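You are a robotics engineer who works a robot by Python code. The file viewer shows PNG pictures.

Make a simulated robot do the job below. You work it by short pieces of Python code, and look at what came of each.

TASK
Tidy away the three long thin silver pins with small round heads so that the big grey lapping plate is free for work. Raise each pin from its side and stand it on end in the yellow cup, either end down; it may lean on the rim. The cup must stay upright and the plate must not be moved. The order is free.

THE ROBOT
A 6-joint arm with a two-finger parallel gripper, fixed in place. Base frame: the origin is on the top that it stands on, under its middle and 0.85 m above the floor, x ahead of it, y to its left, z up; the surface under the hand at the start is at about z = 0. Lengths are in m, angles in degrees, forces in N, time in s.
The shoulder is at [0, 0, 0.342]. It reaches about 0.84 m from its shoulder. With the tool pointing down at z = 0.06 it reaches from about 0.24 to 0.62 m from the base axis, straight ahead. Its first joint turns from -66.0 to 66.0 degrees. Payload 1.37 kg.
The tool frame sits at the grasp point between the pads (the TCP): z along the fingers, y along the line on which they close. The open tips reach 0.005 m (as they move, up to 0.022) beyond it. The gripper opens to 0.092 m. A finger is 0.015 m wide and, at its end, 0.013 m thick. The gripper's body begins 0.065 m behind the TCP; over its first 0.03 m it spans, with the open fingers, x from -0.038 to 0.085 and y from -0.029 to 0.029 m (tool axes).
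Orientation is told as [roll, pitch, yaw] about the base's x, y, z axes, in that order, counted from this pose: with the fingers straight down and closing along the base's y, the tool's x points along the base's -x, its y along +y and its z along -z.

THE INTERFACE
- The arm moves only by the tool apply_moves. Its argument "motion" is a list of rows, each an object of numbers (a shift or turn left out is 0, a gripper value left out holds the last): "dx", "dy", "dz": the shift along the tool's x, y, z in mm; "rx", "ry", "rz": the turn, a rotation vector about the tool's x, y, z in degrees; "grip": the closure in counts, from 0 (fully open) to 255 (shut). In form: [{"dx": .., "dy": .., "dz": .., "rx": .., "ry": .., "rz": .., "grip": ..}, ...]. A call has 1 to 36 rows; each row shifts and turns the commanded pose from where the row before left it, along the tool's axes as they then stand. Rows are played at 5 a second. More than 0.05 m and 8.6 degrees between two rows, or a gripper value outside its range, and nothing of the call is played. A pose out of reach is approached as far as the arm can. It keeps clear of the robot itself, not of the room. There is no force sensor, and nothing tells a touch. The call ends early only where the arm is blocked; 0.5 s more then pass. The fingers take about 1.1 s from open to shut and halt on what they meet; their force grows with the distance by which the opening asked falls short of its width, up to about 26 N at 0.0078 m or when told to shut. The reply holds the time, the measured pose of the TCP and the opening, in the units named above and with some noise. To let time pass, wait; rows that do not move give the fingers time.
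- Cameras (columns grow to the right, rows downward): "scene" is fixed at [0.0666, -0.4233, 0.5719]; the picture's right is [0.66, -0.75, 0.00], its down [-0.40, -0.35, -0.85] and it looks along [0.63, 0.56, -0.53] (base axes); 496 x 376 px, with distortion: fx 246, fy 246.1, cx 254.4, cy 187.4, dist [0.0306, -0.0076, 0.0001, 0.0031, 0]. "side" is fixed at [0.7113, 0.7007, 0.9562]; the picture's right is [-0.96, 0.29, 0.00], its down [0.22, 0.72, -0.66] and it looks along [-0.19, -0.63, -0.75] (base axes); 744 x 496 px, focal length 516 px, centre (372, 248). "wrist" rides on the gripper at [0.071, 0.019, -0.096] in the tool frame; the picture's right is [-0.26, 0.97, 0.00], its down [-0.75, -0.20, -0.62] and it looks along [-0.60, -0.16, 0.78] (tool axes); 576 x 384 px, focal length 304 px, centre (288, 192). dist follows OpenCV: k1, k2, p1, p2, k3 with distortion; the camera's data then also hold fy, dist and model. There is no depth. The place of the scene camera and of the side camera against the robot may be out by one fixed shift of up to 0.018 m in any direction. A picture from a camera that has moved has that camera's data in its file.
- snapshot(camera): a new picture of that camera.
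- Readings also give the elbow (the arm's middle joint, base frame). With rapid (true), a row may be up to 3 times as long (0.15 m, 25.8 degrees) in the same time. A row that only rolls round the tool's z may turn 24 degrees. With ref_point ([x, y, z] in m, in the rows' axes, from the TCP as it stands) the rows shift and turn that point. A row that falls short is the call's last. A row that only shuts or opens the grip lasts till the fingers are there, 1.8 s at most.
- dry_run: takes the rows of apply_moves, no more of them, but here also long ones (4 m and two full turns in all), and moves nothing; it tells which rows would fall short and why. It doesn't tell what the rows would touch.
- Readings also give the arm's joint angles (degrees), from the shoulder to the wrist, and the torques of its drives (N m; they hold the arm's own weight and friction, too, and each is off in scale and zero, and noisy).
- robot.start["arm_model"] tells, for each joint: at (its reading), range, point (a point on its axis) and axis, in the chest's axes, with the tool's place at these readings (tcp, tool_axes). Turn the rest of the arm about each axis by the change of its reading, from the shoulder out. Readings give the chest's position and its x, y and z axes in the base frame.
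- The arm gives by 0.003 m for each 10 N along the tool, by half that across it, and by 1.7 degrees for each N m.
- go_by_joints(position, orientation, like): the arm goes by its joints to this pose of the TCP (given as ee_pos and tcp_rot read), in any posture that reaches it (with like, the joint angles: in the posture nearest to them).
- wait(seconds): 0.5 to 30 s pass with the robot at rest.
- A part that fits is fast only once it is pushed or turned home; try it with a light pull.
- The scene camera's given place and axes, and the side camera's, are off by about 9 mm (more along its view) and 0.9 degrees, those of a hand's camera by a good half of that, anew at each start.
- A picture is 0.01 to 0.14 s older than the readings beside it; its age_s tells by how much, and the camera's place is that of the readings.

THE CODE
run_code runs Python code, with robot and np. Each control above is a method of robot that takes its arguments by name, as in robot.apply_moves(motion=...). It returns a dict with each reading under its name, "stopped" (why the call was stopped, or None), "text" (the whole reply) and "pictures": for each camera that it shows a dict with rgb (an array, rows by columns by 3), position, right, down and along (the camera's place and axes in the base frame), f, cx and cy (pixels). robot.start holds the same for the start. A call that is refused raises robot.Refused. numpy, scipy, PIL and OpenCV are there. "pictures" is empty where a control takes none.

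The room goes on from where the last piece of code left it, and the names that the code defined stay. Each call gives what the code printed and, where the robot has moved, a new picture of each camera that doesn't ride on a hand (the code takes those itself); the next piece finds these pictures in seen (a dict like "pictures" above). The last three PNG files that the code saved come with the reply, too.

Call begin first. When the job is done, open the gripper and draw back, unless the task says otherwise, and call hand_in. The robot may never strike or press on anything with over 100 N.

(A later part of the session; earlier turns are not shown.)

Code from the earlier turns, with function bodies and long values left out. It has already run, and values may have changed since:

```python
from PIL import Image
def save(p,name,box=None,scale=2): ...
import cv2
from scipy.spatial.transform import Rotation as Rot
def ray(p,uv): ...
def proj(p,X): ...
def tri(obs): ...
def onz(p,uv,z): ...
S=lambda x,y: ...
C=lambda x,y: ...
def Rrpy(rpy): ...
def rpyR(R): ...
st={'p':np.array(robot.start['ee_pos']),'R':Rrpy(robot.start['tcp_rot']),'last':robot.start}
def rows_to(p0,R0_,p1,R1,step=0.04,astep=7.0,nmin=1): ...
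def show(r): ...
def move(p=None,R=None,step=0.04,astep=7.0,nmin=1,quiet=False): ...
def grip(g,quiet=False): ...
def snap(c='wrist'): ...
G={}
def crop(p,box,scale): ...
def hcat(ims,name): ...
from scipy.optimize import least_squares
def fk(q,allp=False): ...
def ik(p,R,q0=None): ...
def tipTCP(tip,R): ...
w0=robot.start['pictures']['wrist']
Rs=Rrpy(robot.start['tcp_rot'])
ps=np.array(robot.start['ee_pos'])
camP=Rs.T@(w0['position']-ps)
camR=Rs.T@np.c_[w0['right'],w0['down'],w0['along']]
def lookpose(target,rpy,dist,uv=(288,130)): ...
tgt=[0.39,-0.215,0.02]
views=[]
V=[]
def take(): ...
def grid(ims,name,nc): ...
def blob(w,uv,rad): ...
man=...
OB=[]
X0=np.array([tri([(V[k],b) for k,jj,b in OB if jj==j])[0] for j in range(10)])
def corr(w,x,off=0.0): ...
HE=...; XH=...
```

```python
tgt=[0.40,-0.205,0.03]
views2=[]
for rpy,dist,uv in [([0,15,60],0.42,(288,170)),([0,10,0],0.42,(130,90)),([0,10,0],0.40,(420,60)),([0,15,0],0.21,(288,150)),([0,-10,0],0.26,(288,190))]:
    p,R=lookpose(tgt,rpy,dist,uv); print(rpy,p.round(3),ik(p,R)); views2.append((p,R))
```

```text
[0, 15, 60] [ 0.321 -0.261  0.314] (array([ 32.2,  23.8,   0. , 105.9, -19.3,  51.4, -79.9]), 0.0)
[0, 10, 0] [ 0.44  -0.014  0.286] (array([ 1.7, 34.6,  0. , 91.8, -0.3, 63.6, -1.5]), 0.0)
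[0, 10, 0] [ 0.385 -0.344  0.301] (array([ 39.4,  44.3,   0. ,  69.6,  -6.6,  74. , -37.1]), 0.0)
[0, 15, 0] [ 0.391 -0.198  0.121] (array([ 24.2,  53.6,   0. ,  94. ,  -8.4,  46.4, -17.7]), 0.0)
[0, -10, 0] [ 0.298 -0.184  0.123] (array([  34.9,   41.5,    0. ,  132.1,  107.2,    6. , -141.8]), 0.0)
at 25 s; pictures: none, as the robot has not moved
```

```python
for p,R in views2[:4]:
    move(p,R); st['last']=robot.wait(seconds=0.5); take()
for k in range(7,11):
    c=corr(V[k],HE*0.3)
    for j in range(10):
        uv=proj(c,XH[j]-[0,0,0.002]); d=np.linalg.norm(XH[j]-c['position'])
        b=blob(V[k],uv,int(round((14 if j<4 else 9)*0.28/d))+1)
        if b is not None: OB.append((k,j,b))
from PIL import ImageDraw
ims=[]
for k in range(7,11):
    im=crop(V[k],(0,0,576,384),1.5); D=ImageDraw.Draw(im)
    for kk,j,b in OB:
        if kk==k:
            x,y=(b+.5)*1.5; D.ellipse((x-2,y-2,x+2,y+2),fill='red'); D.text((x+5,y),str(j),fill='yellow')
    ims.append(im)
grid(ims,'a.png',2)
```

```text
t 26.5 pos [0.3217, -0.2604, 0.3148] rot [-0.1, 15.2, 60.1] open 0.0918 q [31.9, 23.7, 0.0, 105.9, -19.5, 51.4, -79.6] tau [-0.29, -10.82, 0.28, -4.31, -0.26, 0.08, 0.08] stopped None
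  err mm [0.8 0.6 0.8] deg [-0.22  0.02  0.13]
t 29.2 pos [0.4403, -0.0138, 0.2858] rot [-0.1, 10.3, 0.1] open 0.0918 q [1.7, 34.8, 0.0, 91.6, -0.4, 63.8, -1.5] tau [0.33, -14.53, 0.09, -3.8, 0.16, 0.07, 0.03] stopped None
  err mm [ 0.8  0.  -0.6] deg [-0.1   0.3   0.12]
t 32.0 pos [0.3828, -0.3446, 0.3013] rot [0.2, 10.2, 0.1] open 0.0918 q [39.6, 44.1, 0.0, 69.6, -6.6, 74.3, -37.5] tau [0.01, -16.3, 0.19, -4.87, -0.14, 0.13, 0.01] stopped None
  err mm [-2.3 -0.7  0.7] deg [0.2  0.2  0.06]
t 34.2 pos [0.3904, -0.1988, 0.1183] rot [-0.2, 14.9, 0.2] open 0.0918 q [24.3, 53.9, 0.0, 93.8, -8.6, 46.1, -17.8] tau [0.16, -16.69, 0.16, -3.07, 0.15, 0.15, -0.01] stopped None
  err mm [-0.1 -0.4 -3. ] deg [-0.19 -0.1   0.25]
at 35 s; pictures: scene, side, a.png
```

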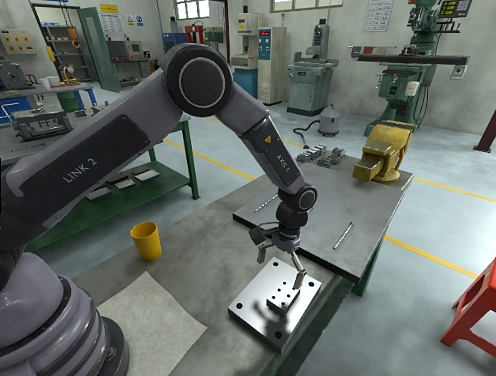

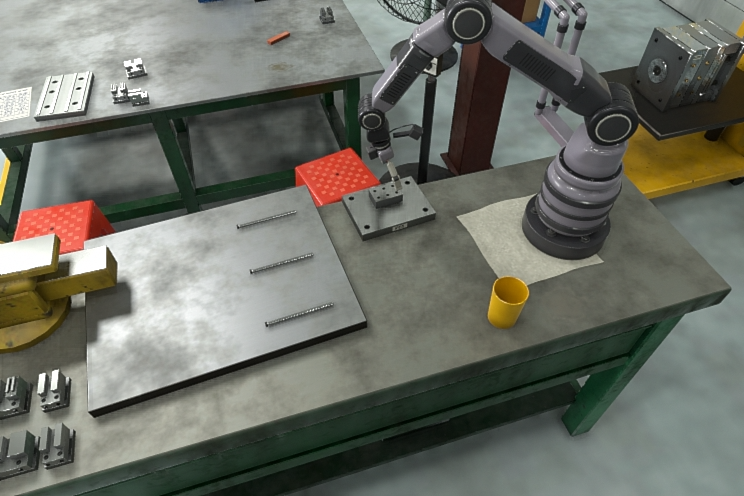

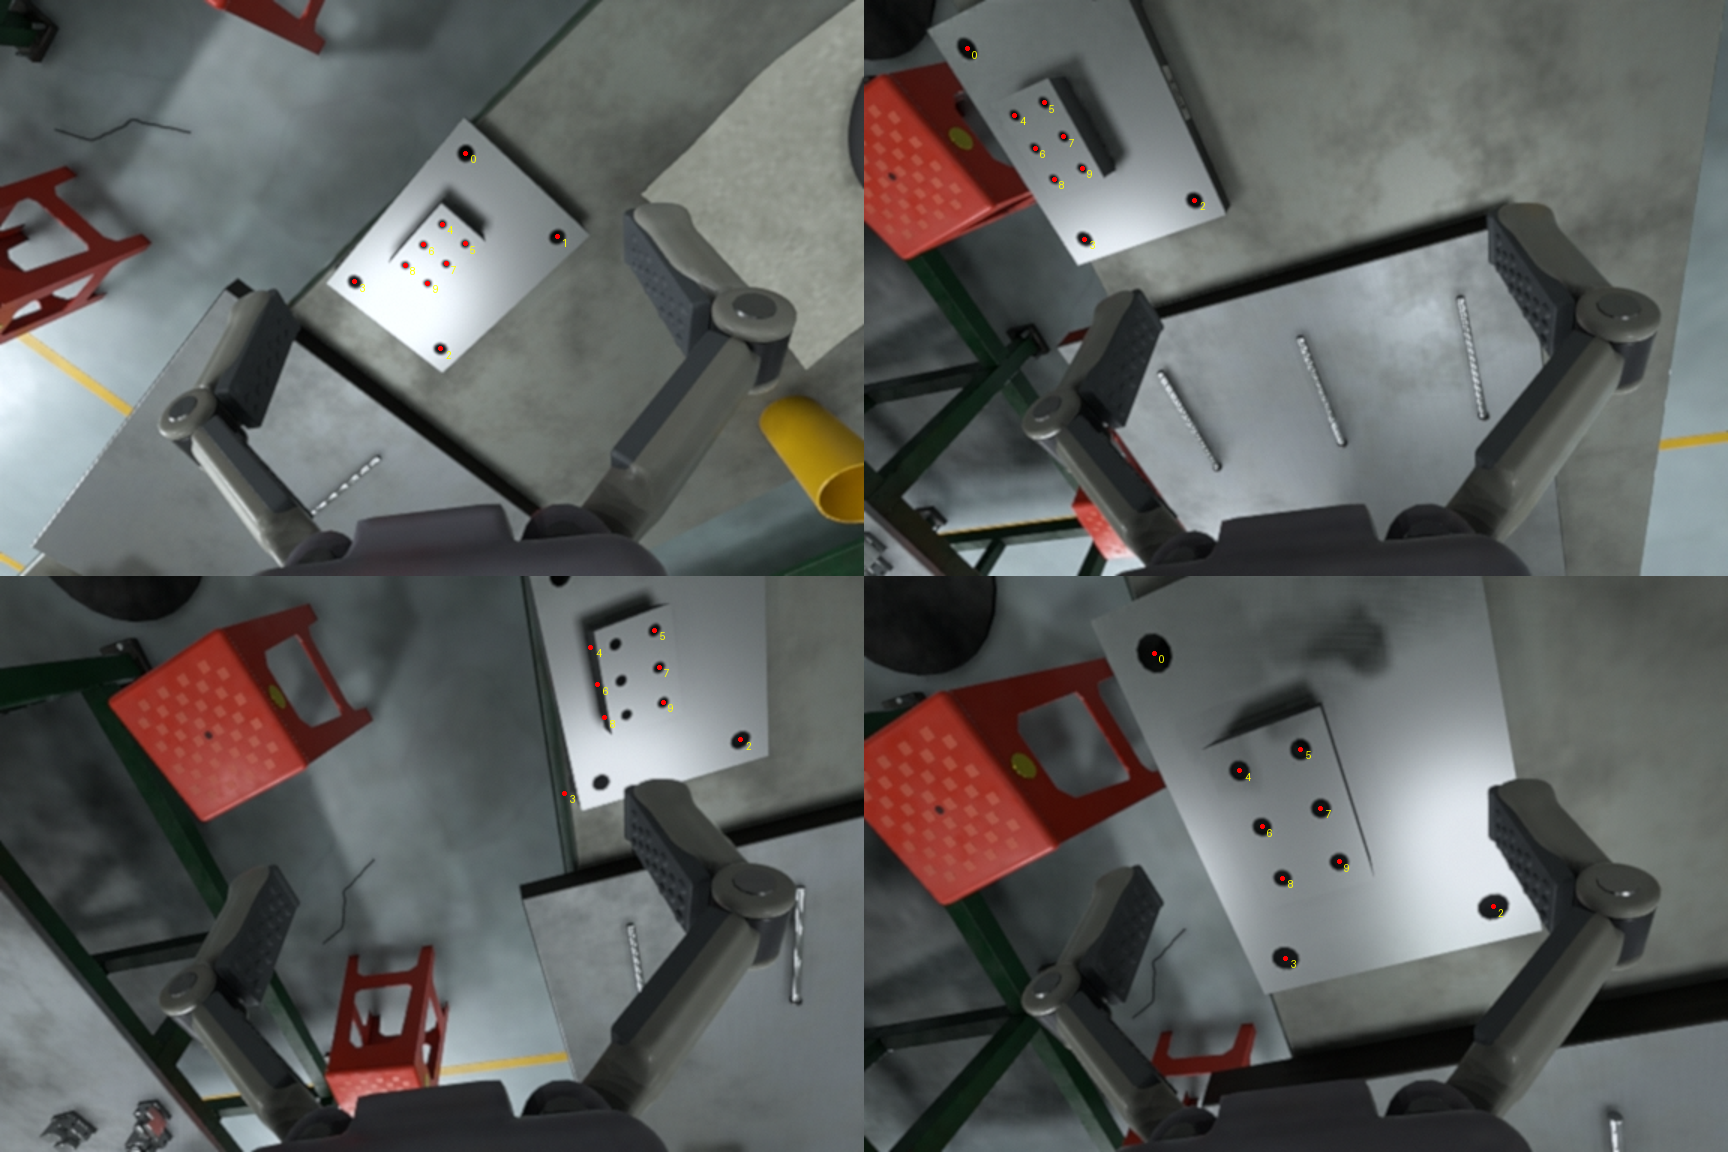

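```python
OB=[o for o in OB if not(o[0]==9 and o[1] in (3,4,6,8))]
for j,uv in [(3,(601/1.5,(782-576)/1.5)),(4,(615/1.5,(644-576)/1.5)),(6,(621/1.5,(680-576)/1.5)),(8,(626/1.5,(714-576)/1.5))]:
    OB.append((9,j,blob(V[9],uv,10 if j<4 else 7)))
def corrT(w,x):
    o=dict(w); Rn=w['tR']@camR@Rot.from_rotvec(x[3:6]).as_matrix()
    o['position']=w['tp']+w['tR']@(np.array([0.071,0.0195,-0.096])+x[:3]); o['right'],o['down'],o['along']=Rn.T
    if len(x)>6: o['f']=w['f']*(1+x[6])
    return o
fits={}
for name,cf in (('cam',corr),('tcp',corrT)):
  for nf in (6,7):
    def res(x):
        X=x[nf:].reshape(-1,3); cs=[cf(w,x[:nf]) for w in V]
        return np.concatenate([proj(cs[k],X[j])-b for k,j,b in OB])
    x0=np.r_[np.zeros(nf),X0.ravel()]
    s=least_squares(res,x0); print(name,'rms',np.sqrt(np.mean(s.fun**2)),(s.x[:3]*1000).round(1),np.degrees(s.x[3:6]).round(2),s.x[6:nf]); 
    if nf==6: print(s.x[nf:].reshape(-1,3).round(4)); fits[name]=s.x.copy()
for w in V: print((w['position']-w['tp']-w['tR']@np.array([0.071,0.0195,-0.096])).round(4),w['tp'])
```

```text
cam rms 0.5789507008502617 [ 1.1 -3.6  2.8] [-0.22 -0.33 -0.  ] []
[[ 0.3262 -0.2547  0.0235]
 [ 0.3163 -0.1455  0.0238]
 [ 0.4749 -0.1314  0.0252]
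 [ 0.4848 -0.241   0.024 ]
 [ 0.377  -0.2284  0.0487]
 [ 0.3747 -0.2026  0.0489]
 [ 0.4018 -0.2263  0.0488]
 [ 0.3995 -0.2004  0.049 ]
 [ 0.4266 -0.2241  0.0489]
 [ 0.4243 -0.1983  0.049 ]]
cam rms 0.5782730601147477 [ 1.5 -3.5  1.9] [-0.19 -0.34 -0.  ] [0.00306679]
tcp rms 0.7029436656579481 [ 2.8 -2.8 -0.5] [-0.36 -0.47 -0.3 ] []
[[ 0.3244 -0.2561  0.026 ]
 [ 0.3151 -0.1478  0.0299]
 [ 0.4742 -0.1313  0.0263]
 [ 0.4841 -0.2417  0.0264]
 [ 0.3755 -0.2293  0.0512]
 [ 0.3731 -0.2033  0.0513]
 [ 0.4005 -0.2271  0.0512]
 [ 0.3981 -0.2011  0.0513]
 [ 0.4254 -0.2249  0.0513]
 [ 0.423  -0.1989  0.0514]]
tcp rms 0.6917646703714996 [ 4.8 -2.1 -4.3] [-0.25 -0.49 -0.29] [0.01374124]
[ 0.0005 -0.0002  0.0006] [ 0.3533 -0.2067  0.202 ]
[ 0.0012  0.0014 -0.0015] [ 0.3842 -0.1722  0.1591]
[ 0.0017 -0.0006 -0.0014] [ 0.4243 -0.207   0.1819]
[-0.      0.0021  0.0003] [ 0.3999 -0.2173  0.1857]
[ 0.0023  0.0019 -0.001 ] [ 0.3929 -0.2241  0.1848]
[0.0008 0.001  0.0013] [ 0.3881 -0.2061  0.1841]
[ 0.001   0.0004 -0.0012] [ 0.3828 -0.2092  0.1845]
[ 0.0014  0.0009 -0.0013] [ 0.3219 -0.2604  0.3144]
[ 0.0001 -0.0006 -0.0009] [ 0.4386 -0.0144  0.2857]
[ 0.0005  0.0004 -0.001 ] [ 0.3831 -0.3443  0.3013]
[0.0019 0.0005 0.0006] [ 0.3903 -0.1991  0.1187]
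at 35 s; pictures: none, as the robot has not moved
```

```python
HE=fits['cam'][:6]; XH=fits['cam'][6:].reshape(-1,3)
cp=camP*0+np.array([0.071,0.0195,-0.096])+HE[:3]; cR=camR@Rot.from_rotvec(HE[3:6]).as_matrix()
TC=dict(position=cp,right=cR[:,0],down=cR[:,1],along=cR[:,2],f=304.5,cx=288,cy=192)
ims=[]
for g in (180,215,255):
    im=crop(G[g][1],(230,120,370,220),4.5);D=ImageDraw.Draw(im);o=G[g][0]['opening']
    for sy in(-1,1):
        for sx in (-1,1):
            x,y=(proj(TC,[sx*0.0075,sy*o/2,0.022])+.5-[230,120])*4.5; D.ellipse((x-2,y-2,x+2,y+2),fill='red')
    ims.append(im)
hcat(ims,'b.png')
tgt=[0.26,0.18,0.06]
views3=[]
for rpy,dist,uv in [([0,35,30],0.27,(288,130)),([0,10,30],0.29,(288,110)),([0,15,110],0.28,(288,110)),([0,20,-50],0.28,(288,110))]:
    p,R=lookpose(tgt,rpy,dist,uv); print(rpy,p.round(3),ik(p,R)); views3.append((p,R))
```

```text
[0, 35, 30] [0.293 0.211 0.207] (array([-34.4,  45.6,   0. ,  97.1,   2.7,  72.2,   2.8]), 0.0)
[0, 10, 30] [0.247 0.182 0.236] (array([-35.8,  24.2,   0. , 126.3,   1.6,  39.5,   4.5]), 0.0)
[0, 15, 110] [0.251 0.183 0.226] (array([-44.6,  25. ,   0. , 129.5, -24.6,  34.4, -44. ]), 0.0)
[0, 20, -50] [0.279 0.169 0.225] (array([-20.2,  27.3,   0. , 126.6,  31.9,  37.6,  42.8]), 0.0)
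at 35 s; pictures: b.png
```

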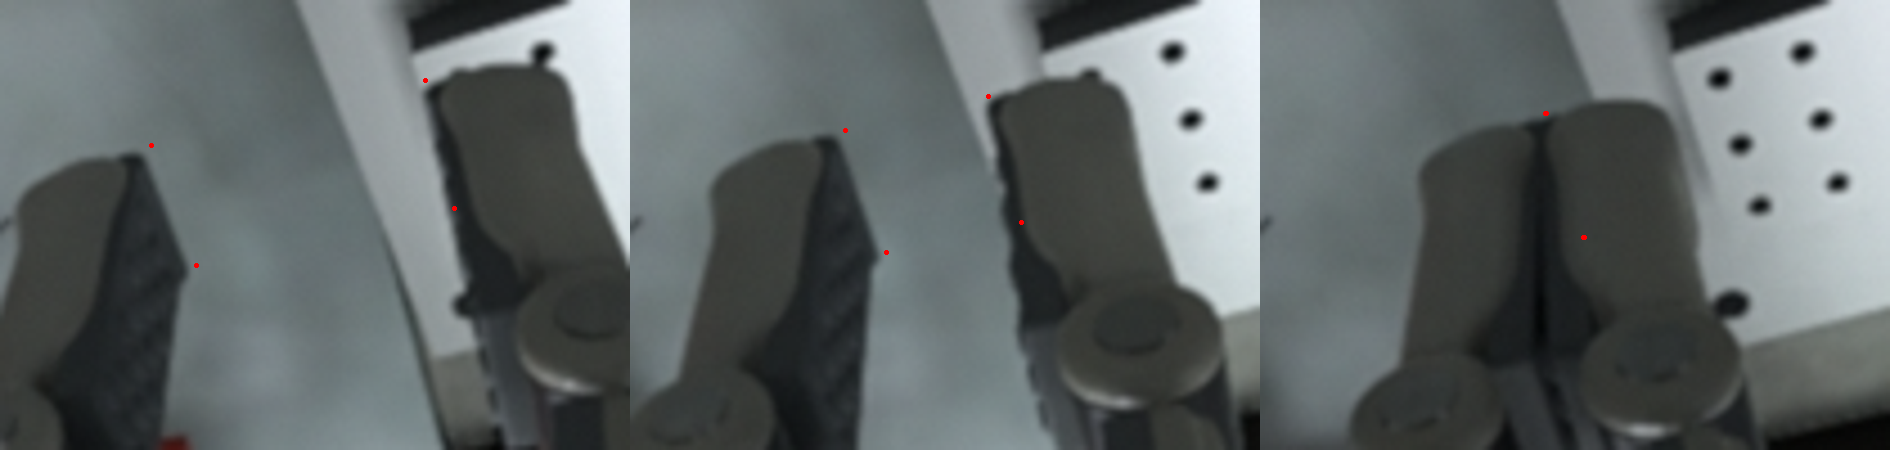

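```python
move(st['p']+[0,0,0.12],quiet=True)
k0=len(V)
for i in (3,0,1,2):
    move(*views3[i]); st['last']=robot.wait(seconds=0.5); take()
grid([crop(w,(170,20,410,240),3.5) for w in V[k0:]],'a.png',2); print(k0)
```

```text
t 38.3 pos [0.2773, 0.1677, 0.2245] rot [-0.1, 19.8, -49.8] open 0.0918 q [-20.3, 27.1, 0.0, 127.1, 31.8, 37.2, 42.8] tau [0.31, -11.06, 0.41, -2.75, 0.34, 0.22, -0.03] stopped None
  err mm [-1.8 -1.4 -0.4] deg [-0.21 -0.06  0.23]
t 41.6 pos [0.293, 0.2104, 0.2061] rot [-0.1, 35.0, 30.1] open 0.0918 q [-34.3, 45.6, 0.0, 97.3, 2.5, 72.0, 2.7] tau [-0.62, -14.63, 0.22, -2.62, 0.05, 0.27, 0.06] stopped None
  err mm [-0.1 -1.  -0.7] deg [-0.07 -0.04  0.16]
t 43.3 pos [0.2467, 0.1808, 0.2349] rot [-0.1, 10.0, 30.0] open 0.0918 q [-35.7, 24.2, 0.0, 126.5, 1.4, 39.1, 4.5] tau [-0.25, -9.67, 0.26, -3.33, 0.11, 0.15, 0.07] stopped None
  err mm [ 0.2 -1.5 -0.8] deg [-0.09 -0.05  0.02]
t 46.7 pos [0.2495, 0.1835, 0.2247] rot [0.1, 15.0, 110.1] open 0.0918 q [-44.7, 25.1, 0.0, 129.4, -24.6, 34.5, -43.7] tau [-0.29, -10.71, 0.04, -2.82, -0.09, 0.1, 0.09] stopped None
  err mm [-1.2  0.3 -1.4] deg [-0.03  0.09  0.07]
11
at 47 s; pictures: scene, side, a.png
```

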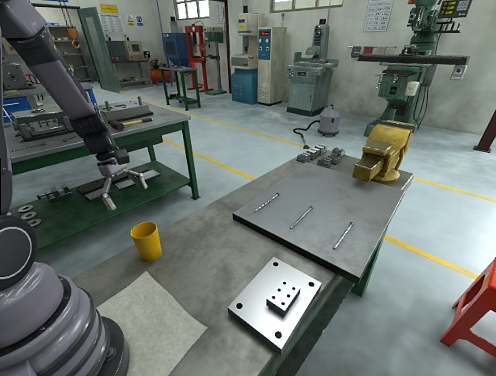

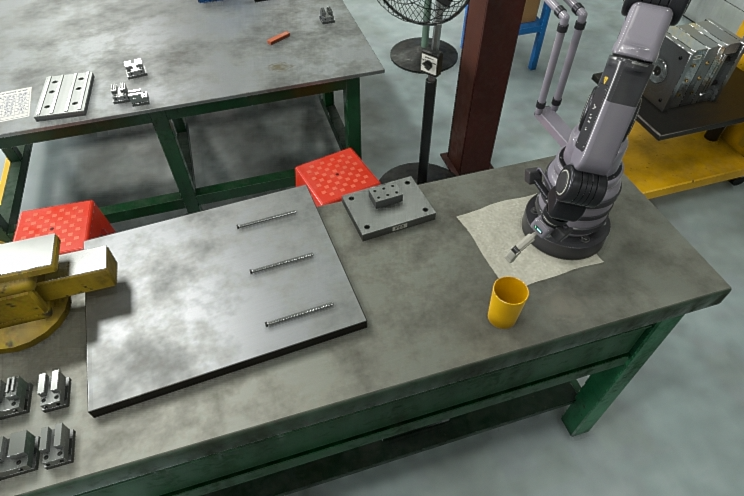

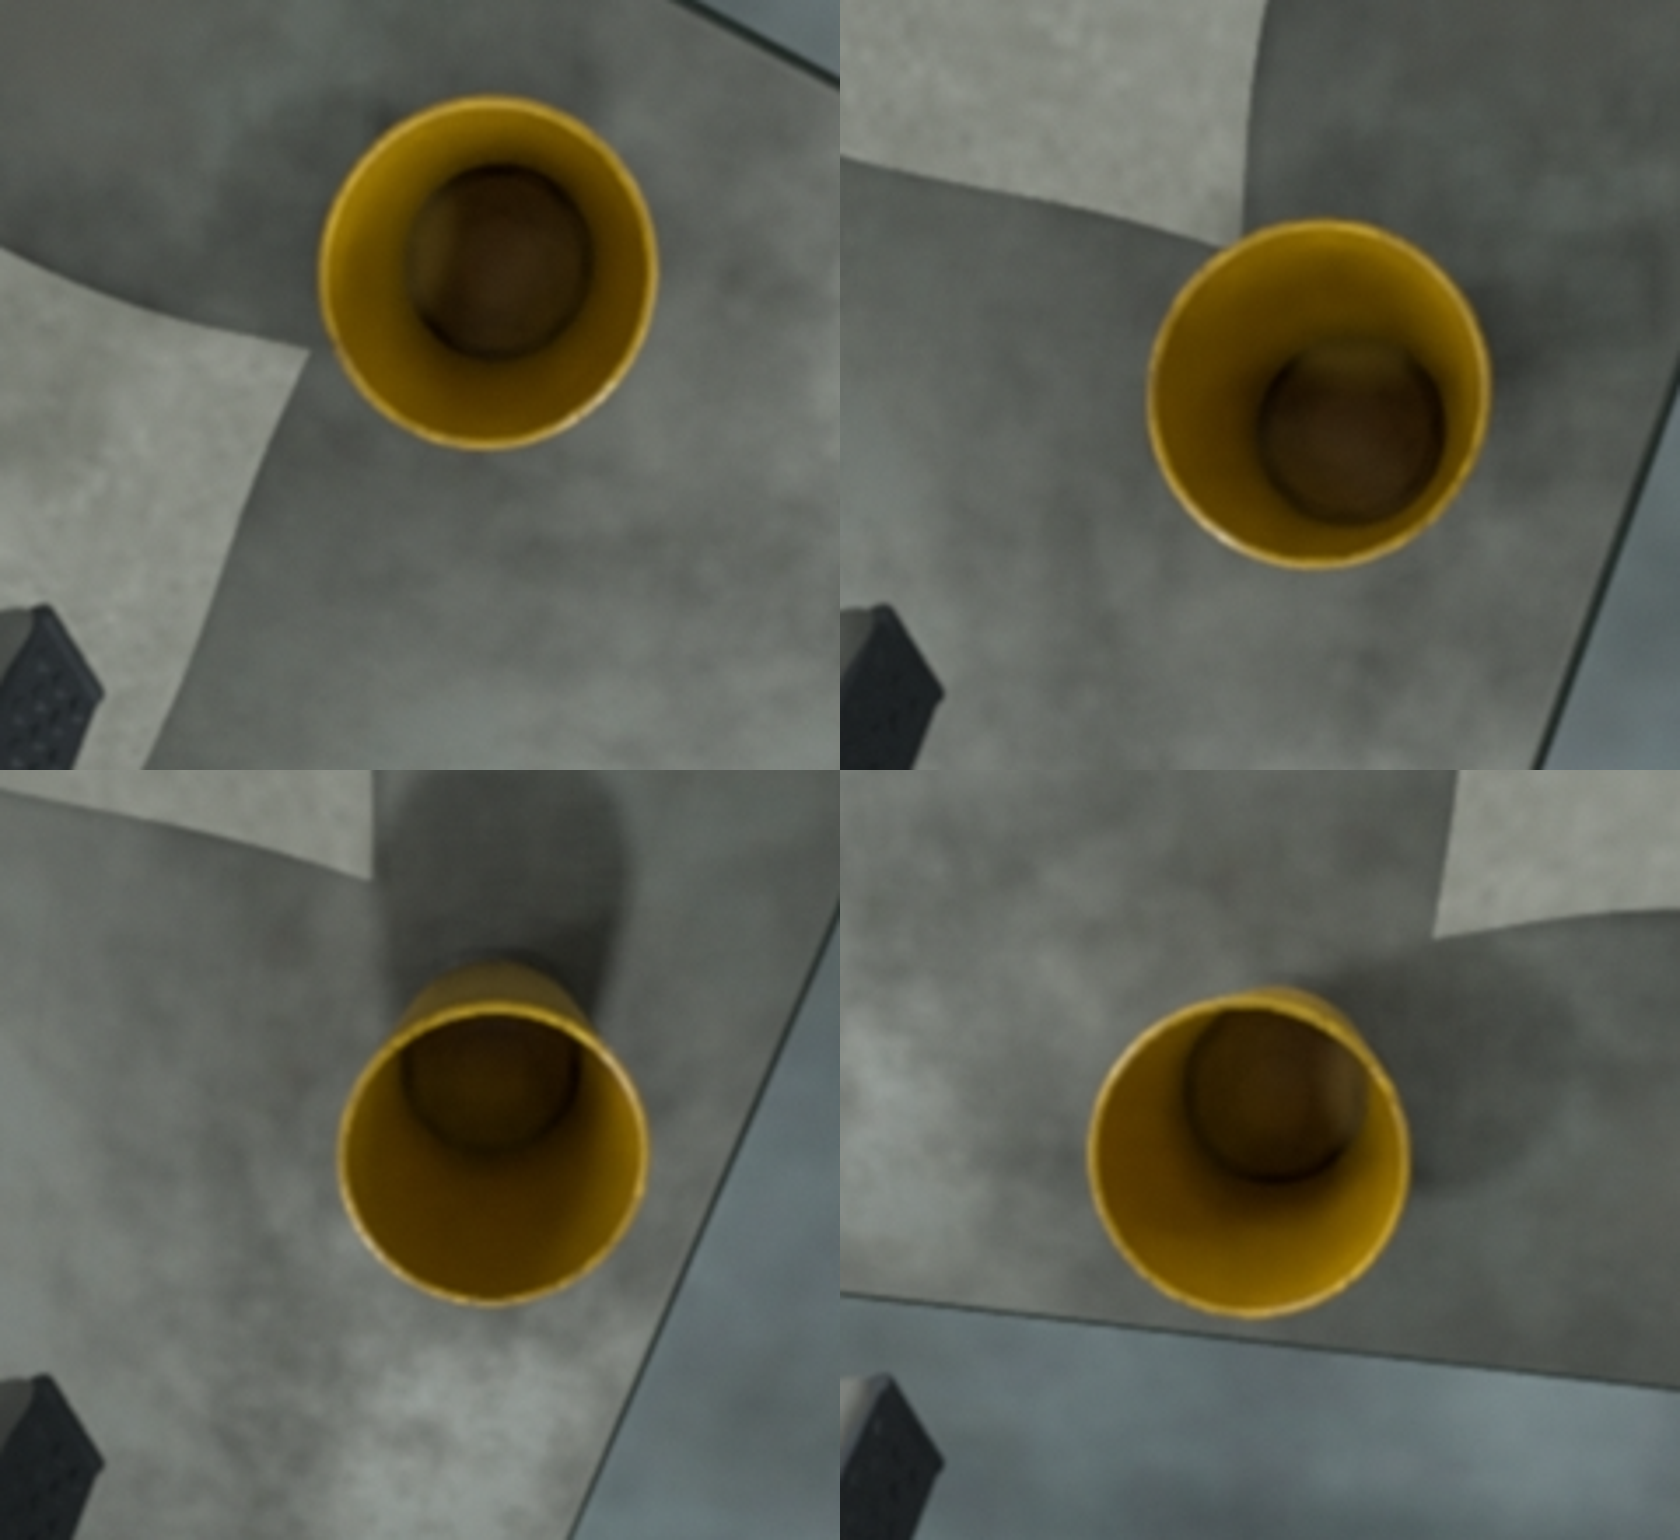

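```python
def U(x,y): # grid px -> (view, uv)
    k=11+int(x//840)+2*int(y//770); return k,np.array([170+(x%840)/3.5-.5,20+(y%770)/3.5-.5])
cs={k:corr(V[k],HE) for k in range(len(V))}
print('cloth',tri([(cs[U(*a)[0]],U(*a)[1]) for a in [(311,350),(372,882),(1434,940)]]))
def yellow_contour(w):
    hsv=cv2.cvtColor(np.asarray(w['rgb']).astype(np.uint8),cv2.COLOR_RGB2HSV)
    m=((hsv[...,0]>10)&(hsv[...,0]<35)&(hsv[...,1]>115)).astype(np.uint8)
    cn,_=cv2.findContours(m,cv2.RETR_EXTERNAL,cv2.CHAIN_APPROX_NONE); return max(cn,key=cv2.contourArea)[:,0,:].astype(float)
pts=[]
for k in (11,12,13,14):
    c=yellow_contour(V[k])
    if k==13: c=c[c[:,1]>20+(1050-770)/3.5]
    if k==14: c=c[(c[:,1]>20+(1080-770)/3.5)|(c[:,0]<170+(1220-840)/3.5)]
    pts+=[(k,u) for u in c[::4]]
def fitcirc(pts,x0):
    rs=[ray(cs[k],u) for k,u in pts];O=np.array([r[0] for r in rs]);D=np.array([r[1] for r in rs])
    def f(x):
        P=O+D*((x[2]-O[:,2])/D[:,2])[:,None]; return (np.linalg.norm(P[:,:2]-x[:2],axis=1)-x[3])*1000
    s=least_squares(f,x0); return s.x.round(4),np.sqrt(np.mean(s.fun**2))
print('rim',fitcirc(pts,[.26,.18,.09,.03]))
fl=[U(*a) for a in [(500,166),(592,255),(497,358),(430,328),(445,183),(570,322),(1258,430),(1444,432),(1350,524),(1290,365),(1420,368),(402,1065),(580,1065),(492,1152),(430,1128),(556,1128),(1186,1090),(1275,1182),(1215,1157),(1335,1160),(1212,1027)]]
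print('floor',fitcirc(fl,[.26,.18,.005,.025]))
```

```text
cloth (array([0.2242, 0.1444, 0.0005]), [0.0006, 0.0007, 0.0012])
rim (array([0.2651, 0.1922, 0.0967, 0.0359]), np.float64(0.6274936147802589))
floor (array([ 0.2655,  0.1927, -0.0006,  0.0275]), np.float64(0.7531946467146462))
at 47 s; pictures: none, as the robot has not moved
```

```python
CUP=np.array([0.2652,0.1924])
views4=[]
for tgt,rpy,dist,uv in [([0.68,0.06,0.02],[0,0,-35],0.25,(288,200)),([0.68,0.06,0.02],[0,-8,3],0.22,(288,170)),([0.68,0.06,0.02],[0,0,40],0.25,(288,200)),
   ([0.69,-0.09,0.02],[0,0,-40],0.25,(288,200)),([0.69,-0.09,0.02],[0,-10,3],0.22,(288,170)),([0.69,-0.09,0.02],[0,-3,30],0.25,(288,200)),
   ([0.70,-0.24,0.02],[0,-5,-45],0.25,(288,200)),([0.70,-0.24,0.02],[0,-16,3],0.23,(288,170)),([0.70,-0.24,0.02],[10,-12,15],0.27,(288,200))]:
    p,R=lookpose(tgt,rpy,dist,uv); print(rpy,p.round(3),ik(p,R,[0,60,0,40,0,60,0])); views4.append((p,R))
```

```text
[0, 0, -35] [0.623 0.125 0.117] (array([-11.4,  80.5,   0. ,  28.2,  -0. ,  71.4,  46.4]), 0.0)
[0, -8, 3] [0.619 0.068 0.099] (array([-6.4, 71. ,  0. , 54.7, -0.7, 46.4,  3.8]), 0.0)
[0, 0, 40] [0.602 0.021 0.117] (array([ -2. ,  70.3,   0. ,  51.9,  -0. ,  57.8, -38. ]), 0.0)
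[0, 0, -40] [ 0.638 -0.02   0.117] (array([ 1.8, 82.8,  0. , 22.9, -0. , 74.4, 38.2]), 0.0)
[0, -10, 3] [ 0.626 -0.082  0.097] (array([  8.1,  71.9,   0. ,  53.2,   2.7,  45.2, -12.8]), 0.0)
[0, -3, 30] [ 0.602 -0.117  0.112] (array([ 11.6,  71.6,   0. ,  49.9,   2.4,  56.3, -42.9]), 0.0)
[0, -5, -45] [ 0.649 -0.16   0.109] (array([13.1, 88.8,  0. , 11. , -2.7, 72.5, 32.5]), 3.54)
[0, -16, 3] [ 0.621 -0.232  0.096] (array([ 22.5,  76.1,   0. ,  44.2,   9.5,  45.5, -31.3]), 0.0)
[10, -12, 15] [ 0.584 -0.267  0.112] (array([ 29.2,  81.9,   0. ,  27.3,  16.5,  70. , -50.8]), 0.0)
at 47 s; pictures: none, as the robot has not moved
```

```python
views4[6]=lookpose([0.70,-0.24,0.02],[0,-14,-45],0.27,(288,200)); print(views4[6][0],ik(*views4[6],[0,60,0,40,0,60,0]))
move([0.42,0.15,0.22],Rrpy([0,10,10]),quiet=True)
k0=len(V)
for i in (0,1,2,5,4,3,6,7,8):
    move(*views4[i]); st['last']=robot.wait(seconds=0.5); take()
grid([crop(w,(0,0,576,384),1) for w in V[k0:]],'a.png',3); print(k0)
```

```text
[ 0.63122495 -0.13737323  0.10500485] (array([  9.9,  73.3,   0. ,  48.7, -11. ,  47.1,  41.8]), 0.0)
t 52.5 pos [0.6233, 0.1226, 0.1148] rot [-0.3, 0.2, -34.8] open 0.0918 q [-11.1, 81.2, 0.0, 27.0, 0.0, 72.2, 45.9] tau [-0.09, -21.38, 0.09, -4.5, 0.11, -0.08, -0.03] stopped None
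  err mm [ 0.8 -2.8 -1.7] deg [-0.13  0.34  0.2 ]
t 54.7 pos [0.6193, 0.0682, 0.0968] rot [-0.2, -7.8, 3.0] open 0.0918 q [-6.4, 71.5, 0.0, 53.8, -0.9, 46.9, 4.0] tau [-0.41, -19.06, 0.25, -4.85, 0.04, 0.02, 0.07] stopped None
  err mm [ 0.7  0.4 -2.2] deg [-0.21  0.19 -0.03]
t 56.9 pos [0.6017, 0.0199, 0.1149] rot [0.1, 0.3, 40.3] open 0.0918 q [-2.0, 70.7, 0.0, 51.1, -0.1, 58.5, -38.3] tau [-0.52, -20.57, 0.2, -4.03, -0.02, -0.03, 0.09] stopped None
  err mm [-0.3 -1.5 -1.6] deg [-0.12  0.29  0.3 ]
t 58.8 pos [0.6028, -0.1184, 0.1076] rot [0.1, -2.6, 30.2] open 0.0918 q [11.7, 72.6, 0.0, 48.3, 2.1, 57.3, -43.0] tau [-0.02, -20.63, 0.05, -4.52, -0.03, -0.07, 0.03] stopped None
  err mm [ 0.6 -1.5 -4.3] deg [-0.11  0.4   0.2 ]
t 60.6 pos [0.6282, -0.0832, 0.0942] rot [-0.2, -9.7, 2.9] open 0.0918 q [8.0, 72.4, 0.0, 52.4, 2.2, 45.6, -12.4] tau [0.11, -20.54, 0.14, -4.31, 0.06, -0.14, 0.07] stopped None
  err mm [ 2.3 -0.9 -2.6] deg [-0.21  0.29 -0.13]
t 62.9 pos [0.6356, -0.0226, 0.1161] rot [-0.4, -0.1, -40.3] open 0.0918 q [1.9, 82.5, 0.0, 23.8, -0.3, 73.9, 38.4] tau [-0.81, -20.3, 0.07, -5.09, 0.1, 0.03, 0.01] stopped None
  err mm [-2.8 -2.7 -0.4] deg [-0.37  0.18 -0.3 ]
t 64.5 pos [0.6297, -0.1389, 0.104] rot [-0.3, -14.1, -44.9] open 0.0918 q [9.9, 72.8, 0.0, 50.1, -11.5, 46.2, 42.2] tau [-0.9, -20.46, 0.32, -5.01, -0.11, -0.1, 0.08] stopped None
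  err mm [-1.5 -1.5 -1. ] deg [-0.28  0.13  0.03]
t 66.8 pos [0.62, -0.2321, 0.0958] rot [-0.5, -16.0, 3.4] open 0.0918 q [22.4, 76.0, 0.0, 44.6, 9.0, 45.1, -31.3] tau [0.15, -19.8, 0.12, -5.27, 0.27, -0.07, 0.03] stopped None
  err mm [-0.6 -0.5 -0.3] deg [-0.48 -0.03  0.26]
t 68.3 pos [0.586, -0.266, 0.1113] rot [10.0, -11.8, 15.3] open 0.0918 q [29.1, 82.5, 0.0, 26.0, 16.2, 70.9, -50.6] tau [-0.61, -20.27, 0.16, -4.94, 0.34, -0.04, 0.09] stopped None
  err mm [ 1.7  0.7 -0.3] deg [-0.05  0.19  0.3 ]
15
at 69 s; pictures: scene, side, a.png
```

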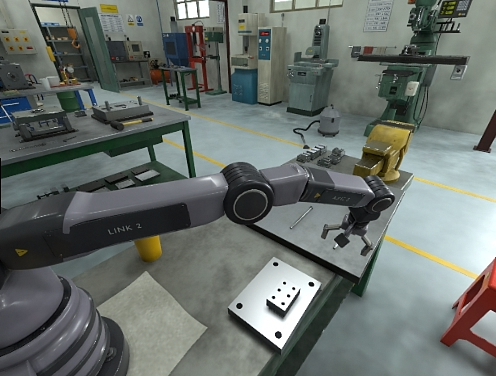

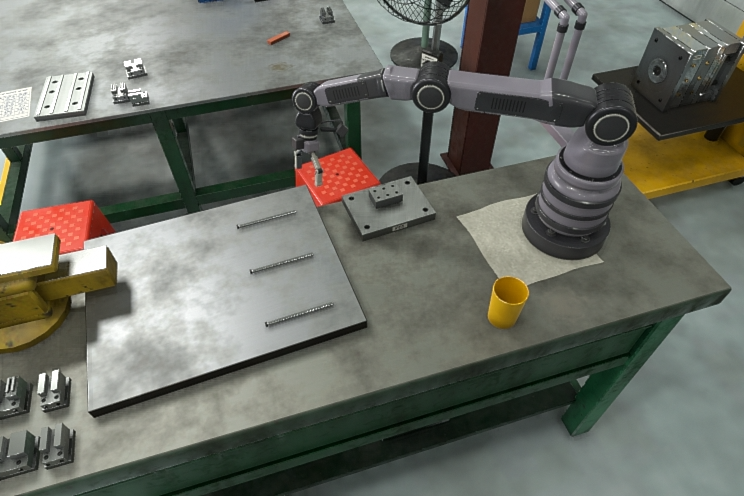

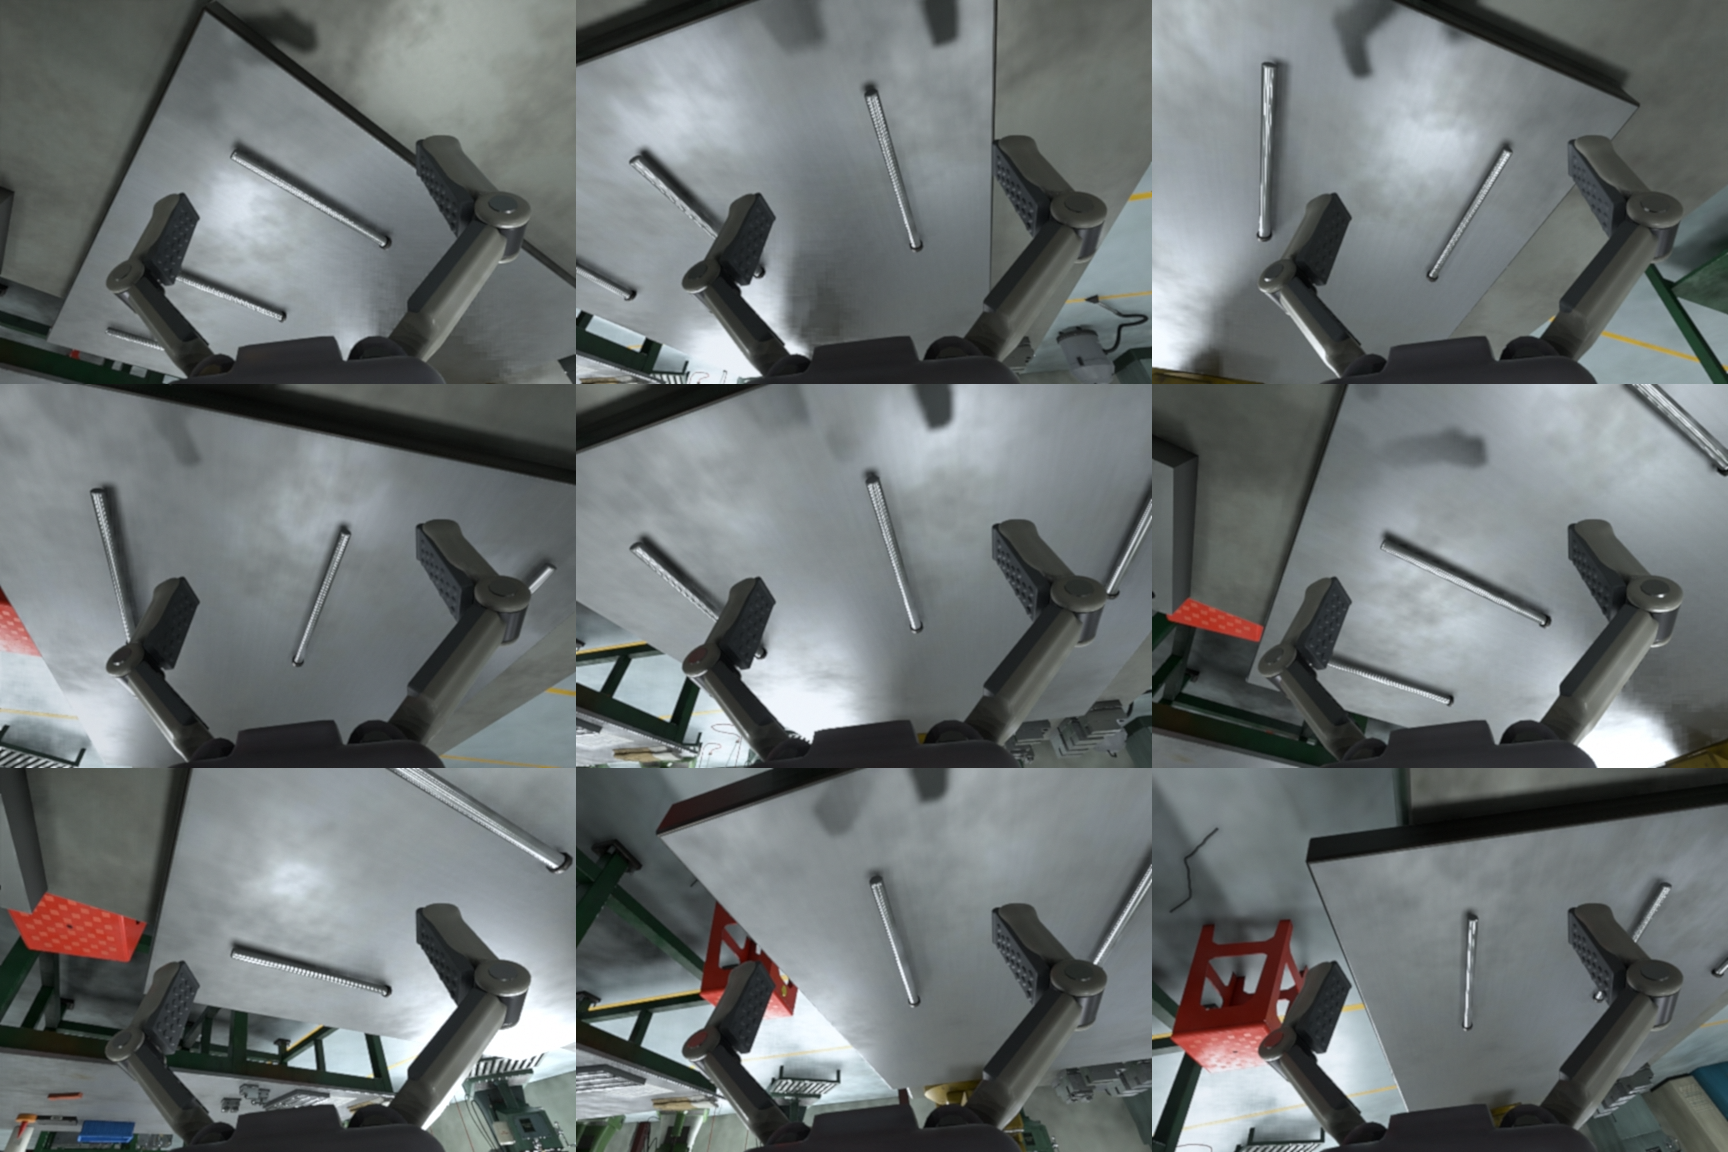

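```python
cs={k:corr(V[k],HE) for k in range(len(V))}
ends={'Ct':[(15,(234,153)),(16,(295,92)),(17,(356,150))],'Ch':[(15,(387,243)),(16,(341,246)),(17,(281,277))],
'Bt':[(18,(345,147)),(19,(296,94)),(20,(231,158)),(17,(117,64)),(16,(59,159))],'Bh':[(18,(297,279)),(19,(342,245)),(20,(394,237)),(17,(112,237)),(21,(563,94))],
'At':[(21,(234,184)),(22,(300,112)),(23,(320,149)),(18,(96,107)),(19,(59,162))],'Ah':[(21,(387,223)),(22,(338,234)),(23,(315,259)),(20,(298,316)),(16,(55,295))]}
E={}
ims=[]
for n,l in ends.items():
    X,e=tri([(cs[k],u) for k,u in l]); E[n]=X; print(n,X,e)
    for i in range(5):
        if i>=len(l): ims.append(Image.new('RGB',(280,280))); continue
        k,u=l[i]; im=crop(V[k],(u[0]-14,u[1]-14,u[0]+14,u[1]+14),10);D=ImageDraw.Draw(im)
        x,y=(proj(cs[k],X)+.5-[u[0]-14,u[1]-14])*10; D.ellipse((x-3,y-3,x+3,y+3),fill='red'); D.text((3,3),f'{n} {k}',fill='yellow'); ims.append(im)
grid(ims,'a.png',5)
print('corner+',tri([(cs[15],(208,9)),(cs[17],(487,104))]),'corner-',tri([(cs[22],(82,66)),(cs[23],(155,96)),(cs[15],(49,341))]))
```

```text
Ct [0.614  0.0707 0.0316] [0.0004, 0.0003, 0.0003]
Ch [0.7604 0.0814 0.0336] [0.0003, 0.0007, 0.0005]
Bt [ 0.6243 -0.0795  0.0304] [0.0002, 0.0004, 0.0007, 0.0003, 0.0008]
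Bh [ 0.772  -0.0687  0.0332] [0.0011, 0.0014, 0.0007, 0.0013, 0.0004]
At [ 0.6347 -0.2288  0.0319] [0.0006, 0.0011, 0.0009, 0.0009, 0.0003]
Ah [ 0.7814 -0.2186  0.0332] [0.0004, 0.0023, 0.001, 0.0012, 0.0023]
corner+ (array([0.5558, 0.1306, 0.0234]), [0.0007, 0.0007]) corner- (array([ 0.5896, -0.3271,  0.0227]), [0.0012, 0.001, 0.001])
at 69 s; pictures: a.png
```

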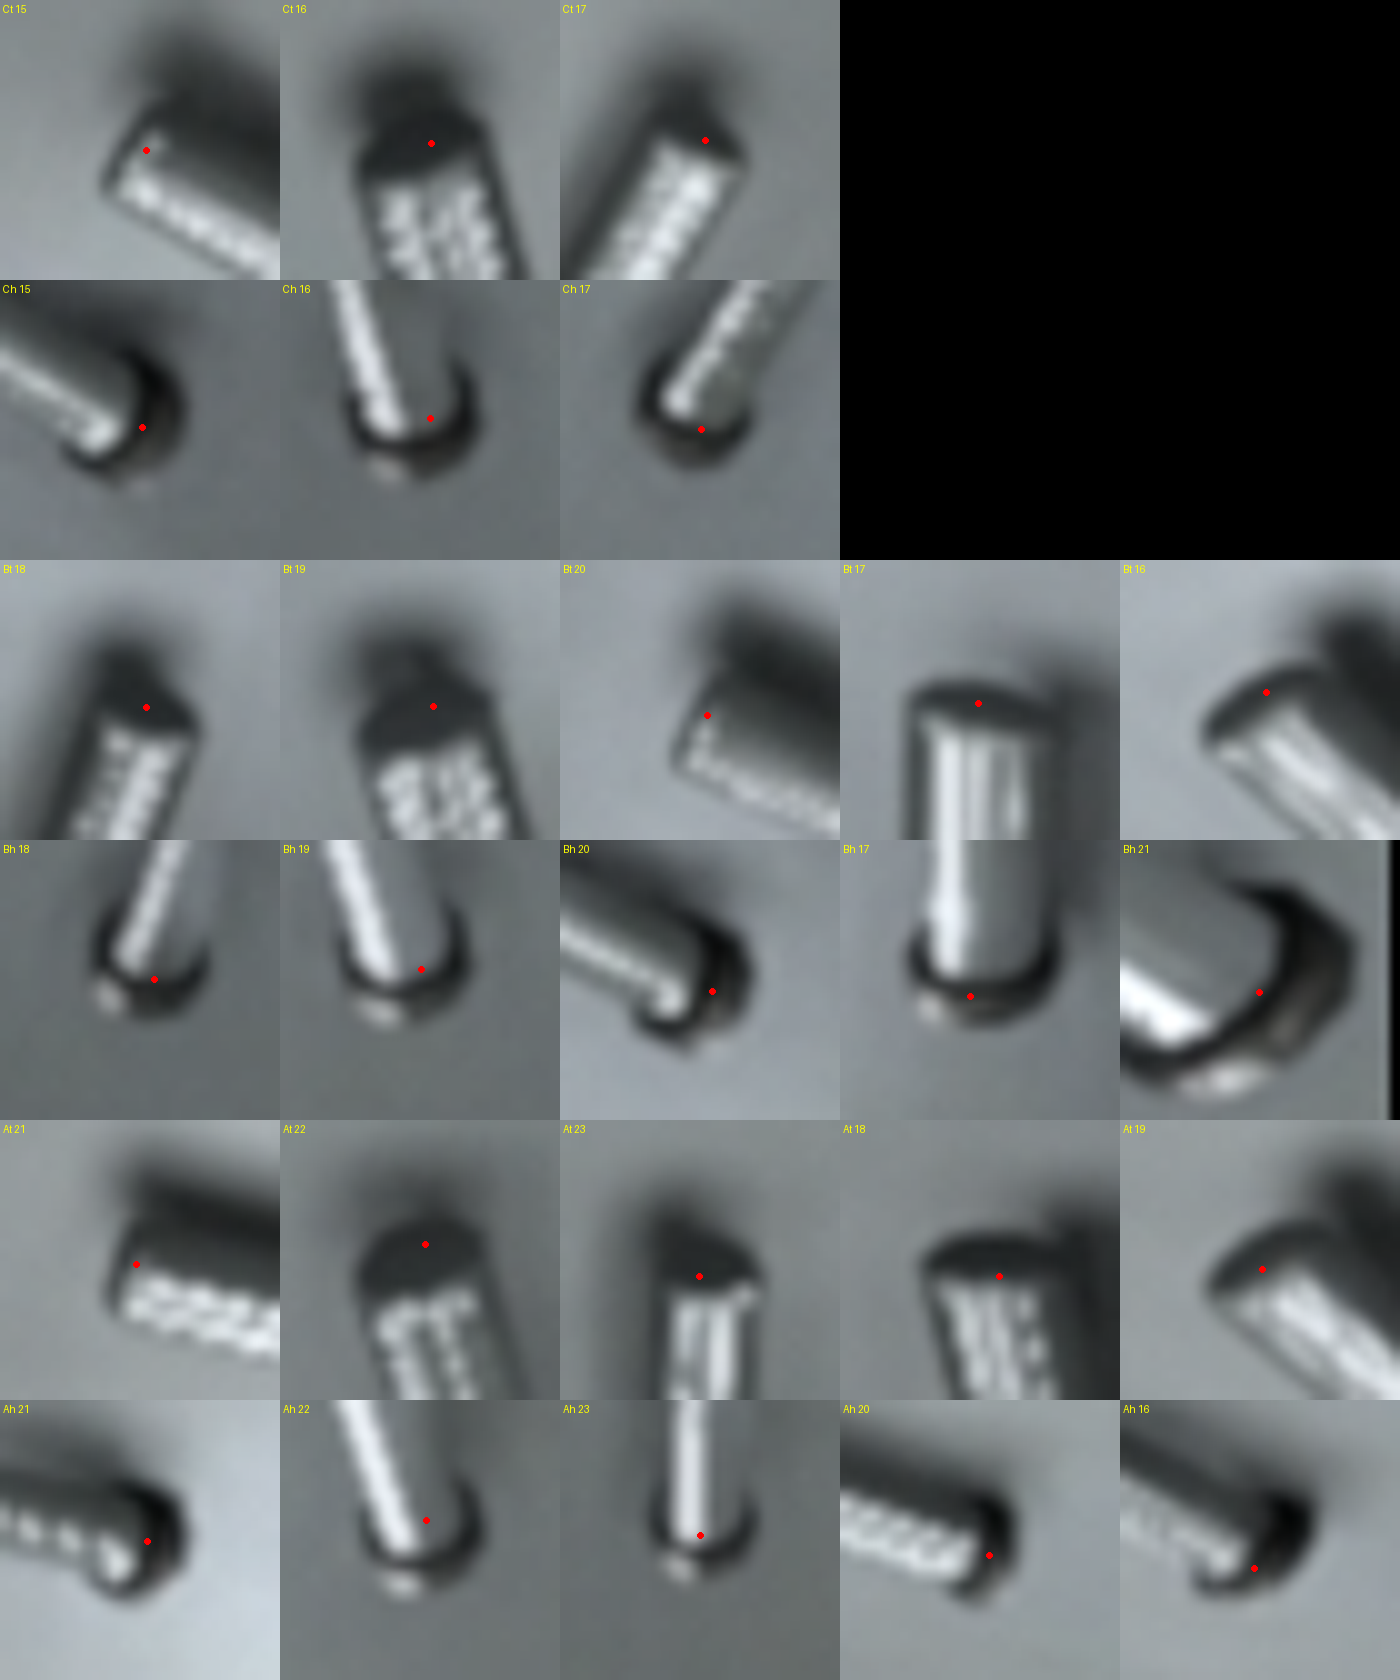

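```python
print(np.mean([w['tR'].T@(w['position']-w['tp']) for w in V],0))
camP0=np.mean([w['tR'].T@(w['position']-w['tp']) for w in V],0)
camR0=Rot.from_matrix([w['tR'].T@np.c_[w['right'],w['down'],w['along']] for w in V]).mean().as_matrix()
def toolcam(w):
    R=np.c_[w['right'],w['down'],w['along']]@camR0.T; return w['position']-R@camP0,R
cp=camP0+HE[:3]; cR=camR0@Rot.from_rotvec(HE[3:6]).as_matrix()
TC=dict(position=cp,right=cR[:,0],down=cR[:,1],along=cR[:,2],f=304.5,cx=288,cy=192)
ZP=0.025
def grasp_pose(n,th,s=0.027,clear=0.001):
    t,h=E[n+'t'],E[n+'h']; d=h-t; d[2]=0; d/=np.linalg.norm(d); yaw=np.degrees(np.arctan2(d[1],d[0]))
    R=Rrpy([0,-th,yaw]); g=t+d*s
    p=g-R@np.array([0,0,0.020]); p[2]=ZP+clear-(R@np.array([0.0075,0,0.022]))[2]
    return p,R
pg,Rg=grasp_pose('C',14); print(pg,rpyR(Rg),ik(pg,Rg))
move([0.60,-0.1,0.15],Rrpy([0,-14,4]),quiet=True)
grip(175)
move(pg+[0,0,0.09],Rg,quiet=True)
move(pg+[0,0,0.025],Rg,step=0.015); st['last']=robot.wait(seconds=0.5)
def pinview(n,name='a.png',box=(190,60,390,300),sc=4):
    w=take(); c=corr(w,HE); im=crop(w,box,sc); D=ImageDraw.Draw(im)
    def dot(uv,col):
        x,y=(uv+.5-np.array(box[:2]))*sc; D.ellipse((x-2,y-2,x+2,y+2),fill=col)
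    for a in np.linspace(0,1,11): dot(proj(c,E[n+'t']*(1-a)+E[n+'h']*a),'red')
    p,R=toolcam(w); print('cam tcp',p.round(4),rpyR(R).round(2),'read',w['tp'])
    for nm in 'th': print(nm,'in tool',(R.T@(E[n+nm]-p)*1000).round(1))
    im.save(name); return w
w=pinview('C')
```

```text
[ 0.07073663  0.0196193  -0.09529157]
[0.63610261 0.07231542 0.04916092] [  0.         -14.           4.18016877] (array([-6.7, 77.1,  0. , 52.2, -1. , 36.7,  3.2]), 0.0)
t 71.5 pos [0.6041, -0.1016, 0.1472] rot [-0.2, -13.8, 4.3] open 0.0283 q [10.7, 60.8, 0.0, 68.2, 5.4, 37.7, -18.8] tau [-0.27, -18.91, 0.31, -4.45, 0.11, -0.13, 0.04] stopped None
t 74.4 pos [0.6361, 0.0721, 0.0714] rot [-0.2, -13.9, 4.3] open 0.0283 q [-6.7, 74.1, 0.0, 54.1, -1.3, 37.9, 3.5] tau [-0.26, -20.0, 0.22, -4.09, 0.09, -0.2, -0.01] stopped None
  err mm [-0.  -0.2 -2.8] deg [-0.2   0.09  0.07]
cam tcp [0.6351 0.0711 0.0719] [ -0.22 -13.88   4.16] read [0.6358 0.072  0.0711]
t in tool [30.2  1.3 34.1]
h in tool [-112.8    1.4   67.4]
at 75 s; pictures: scene, side, a.png
```

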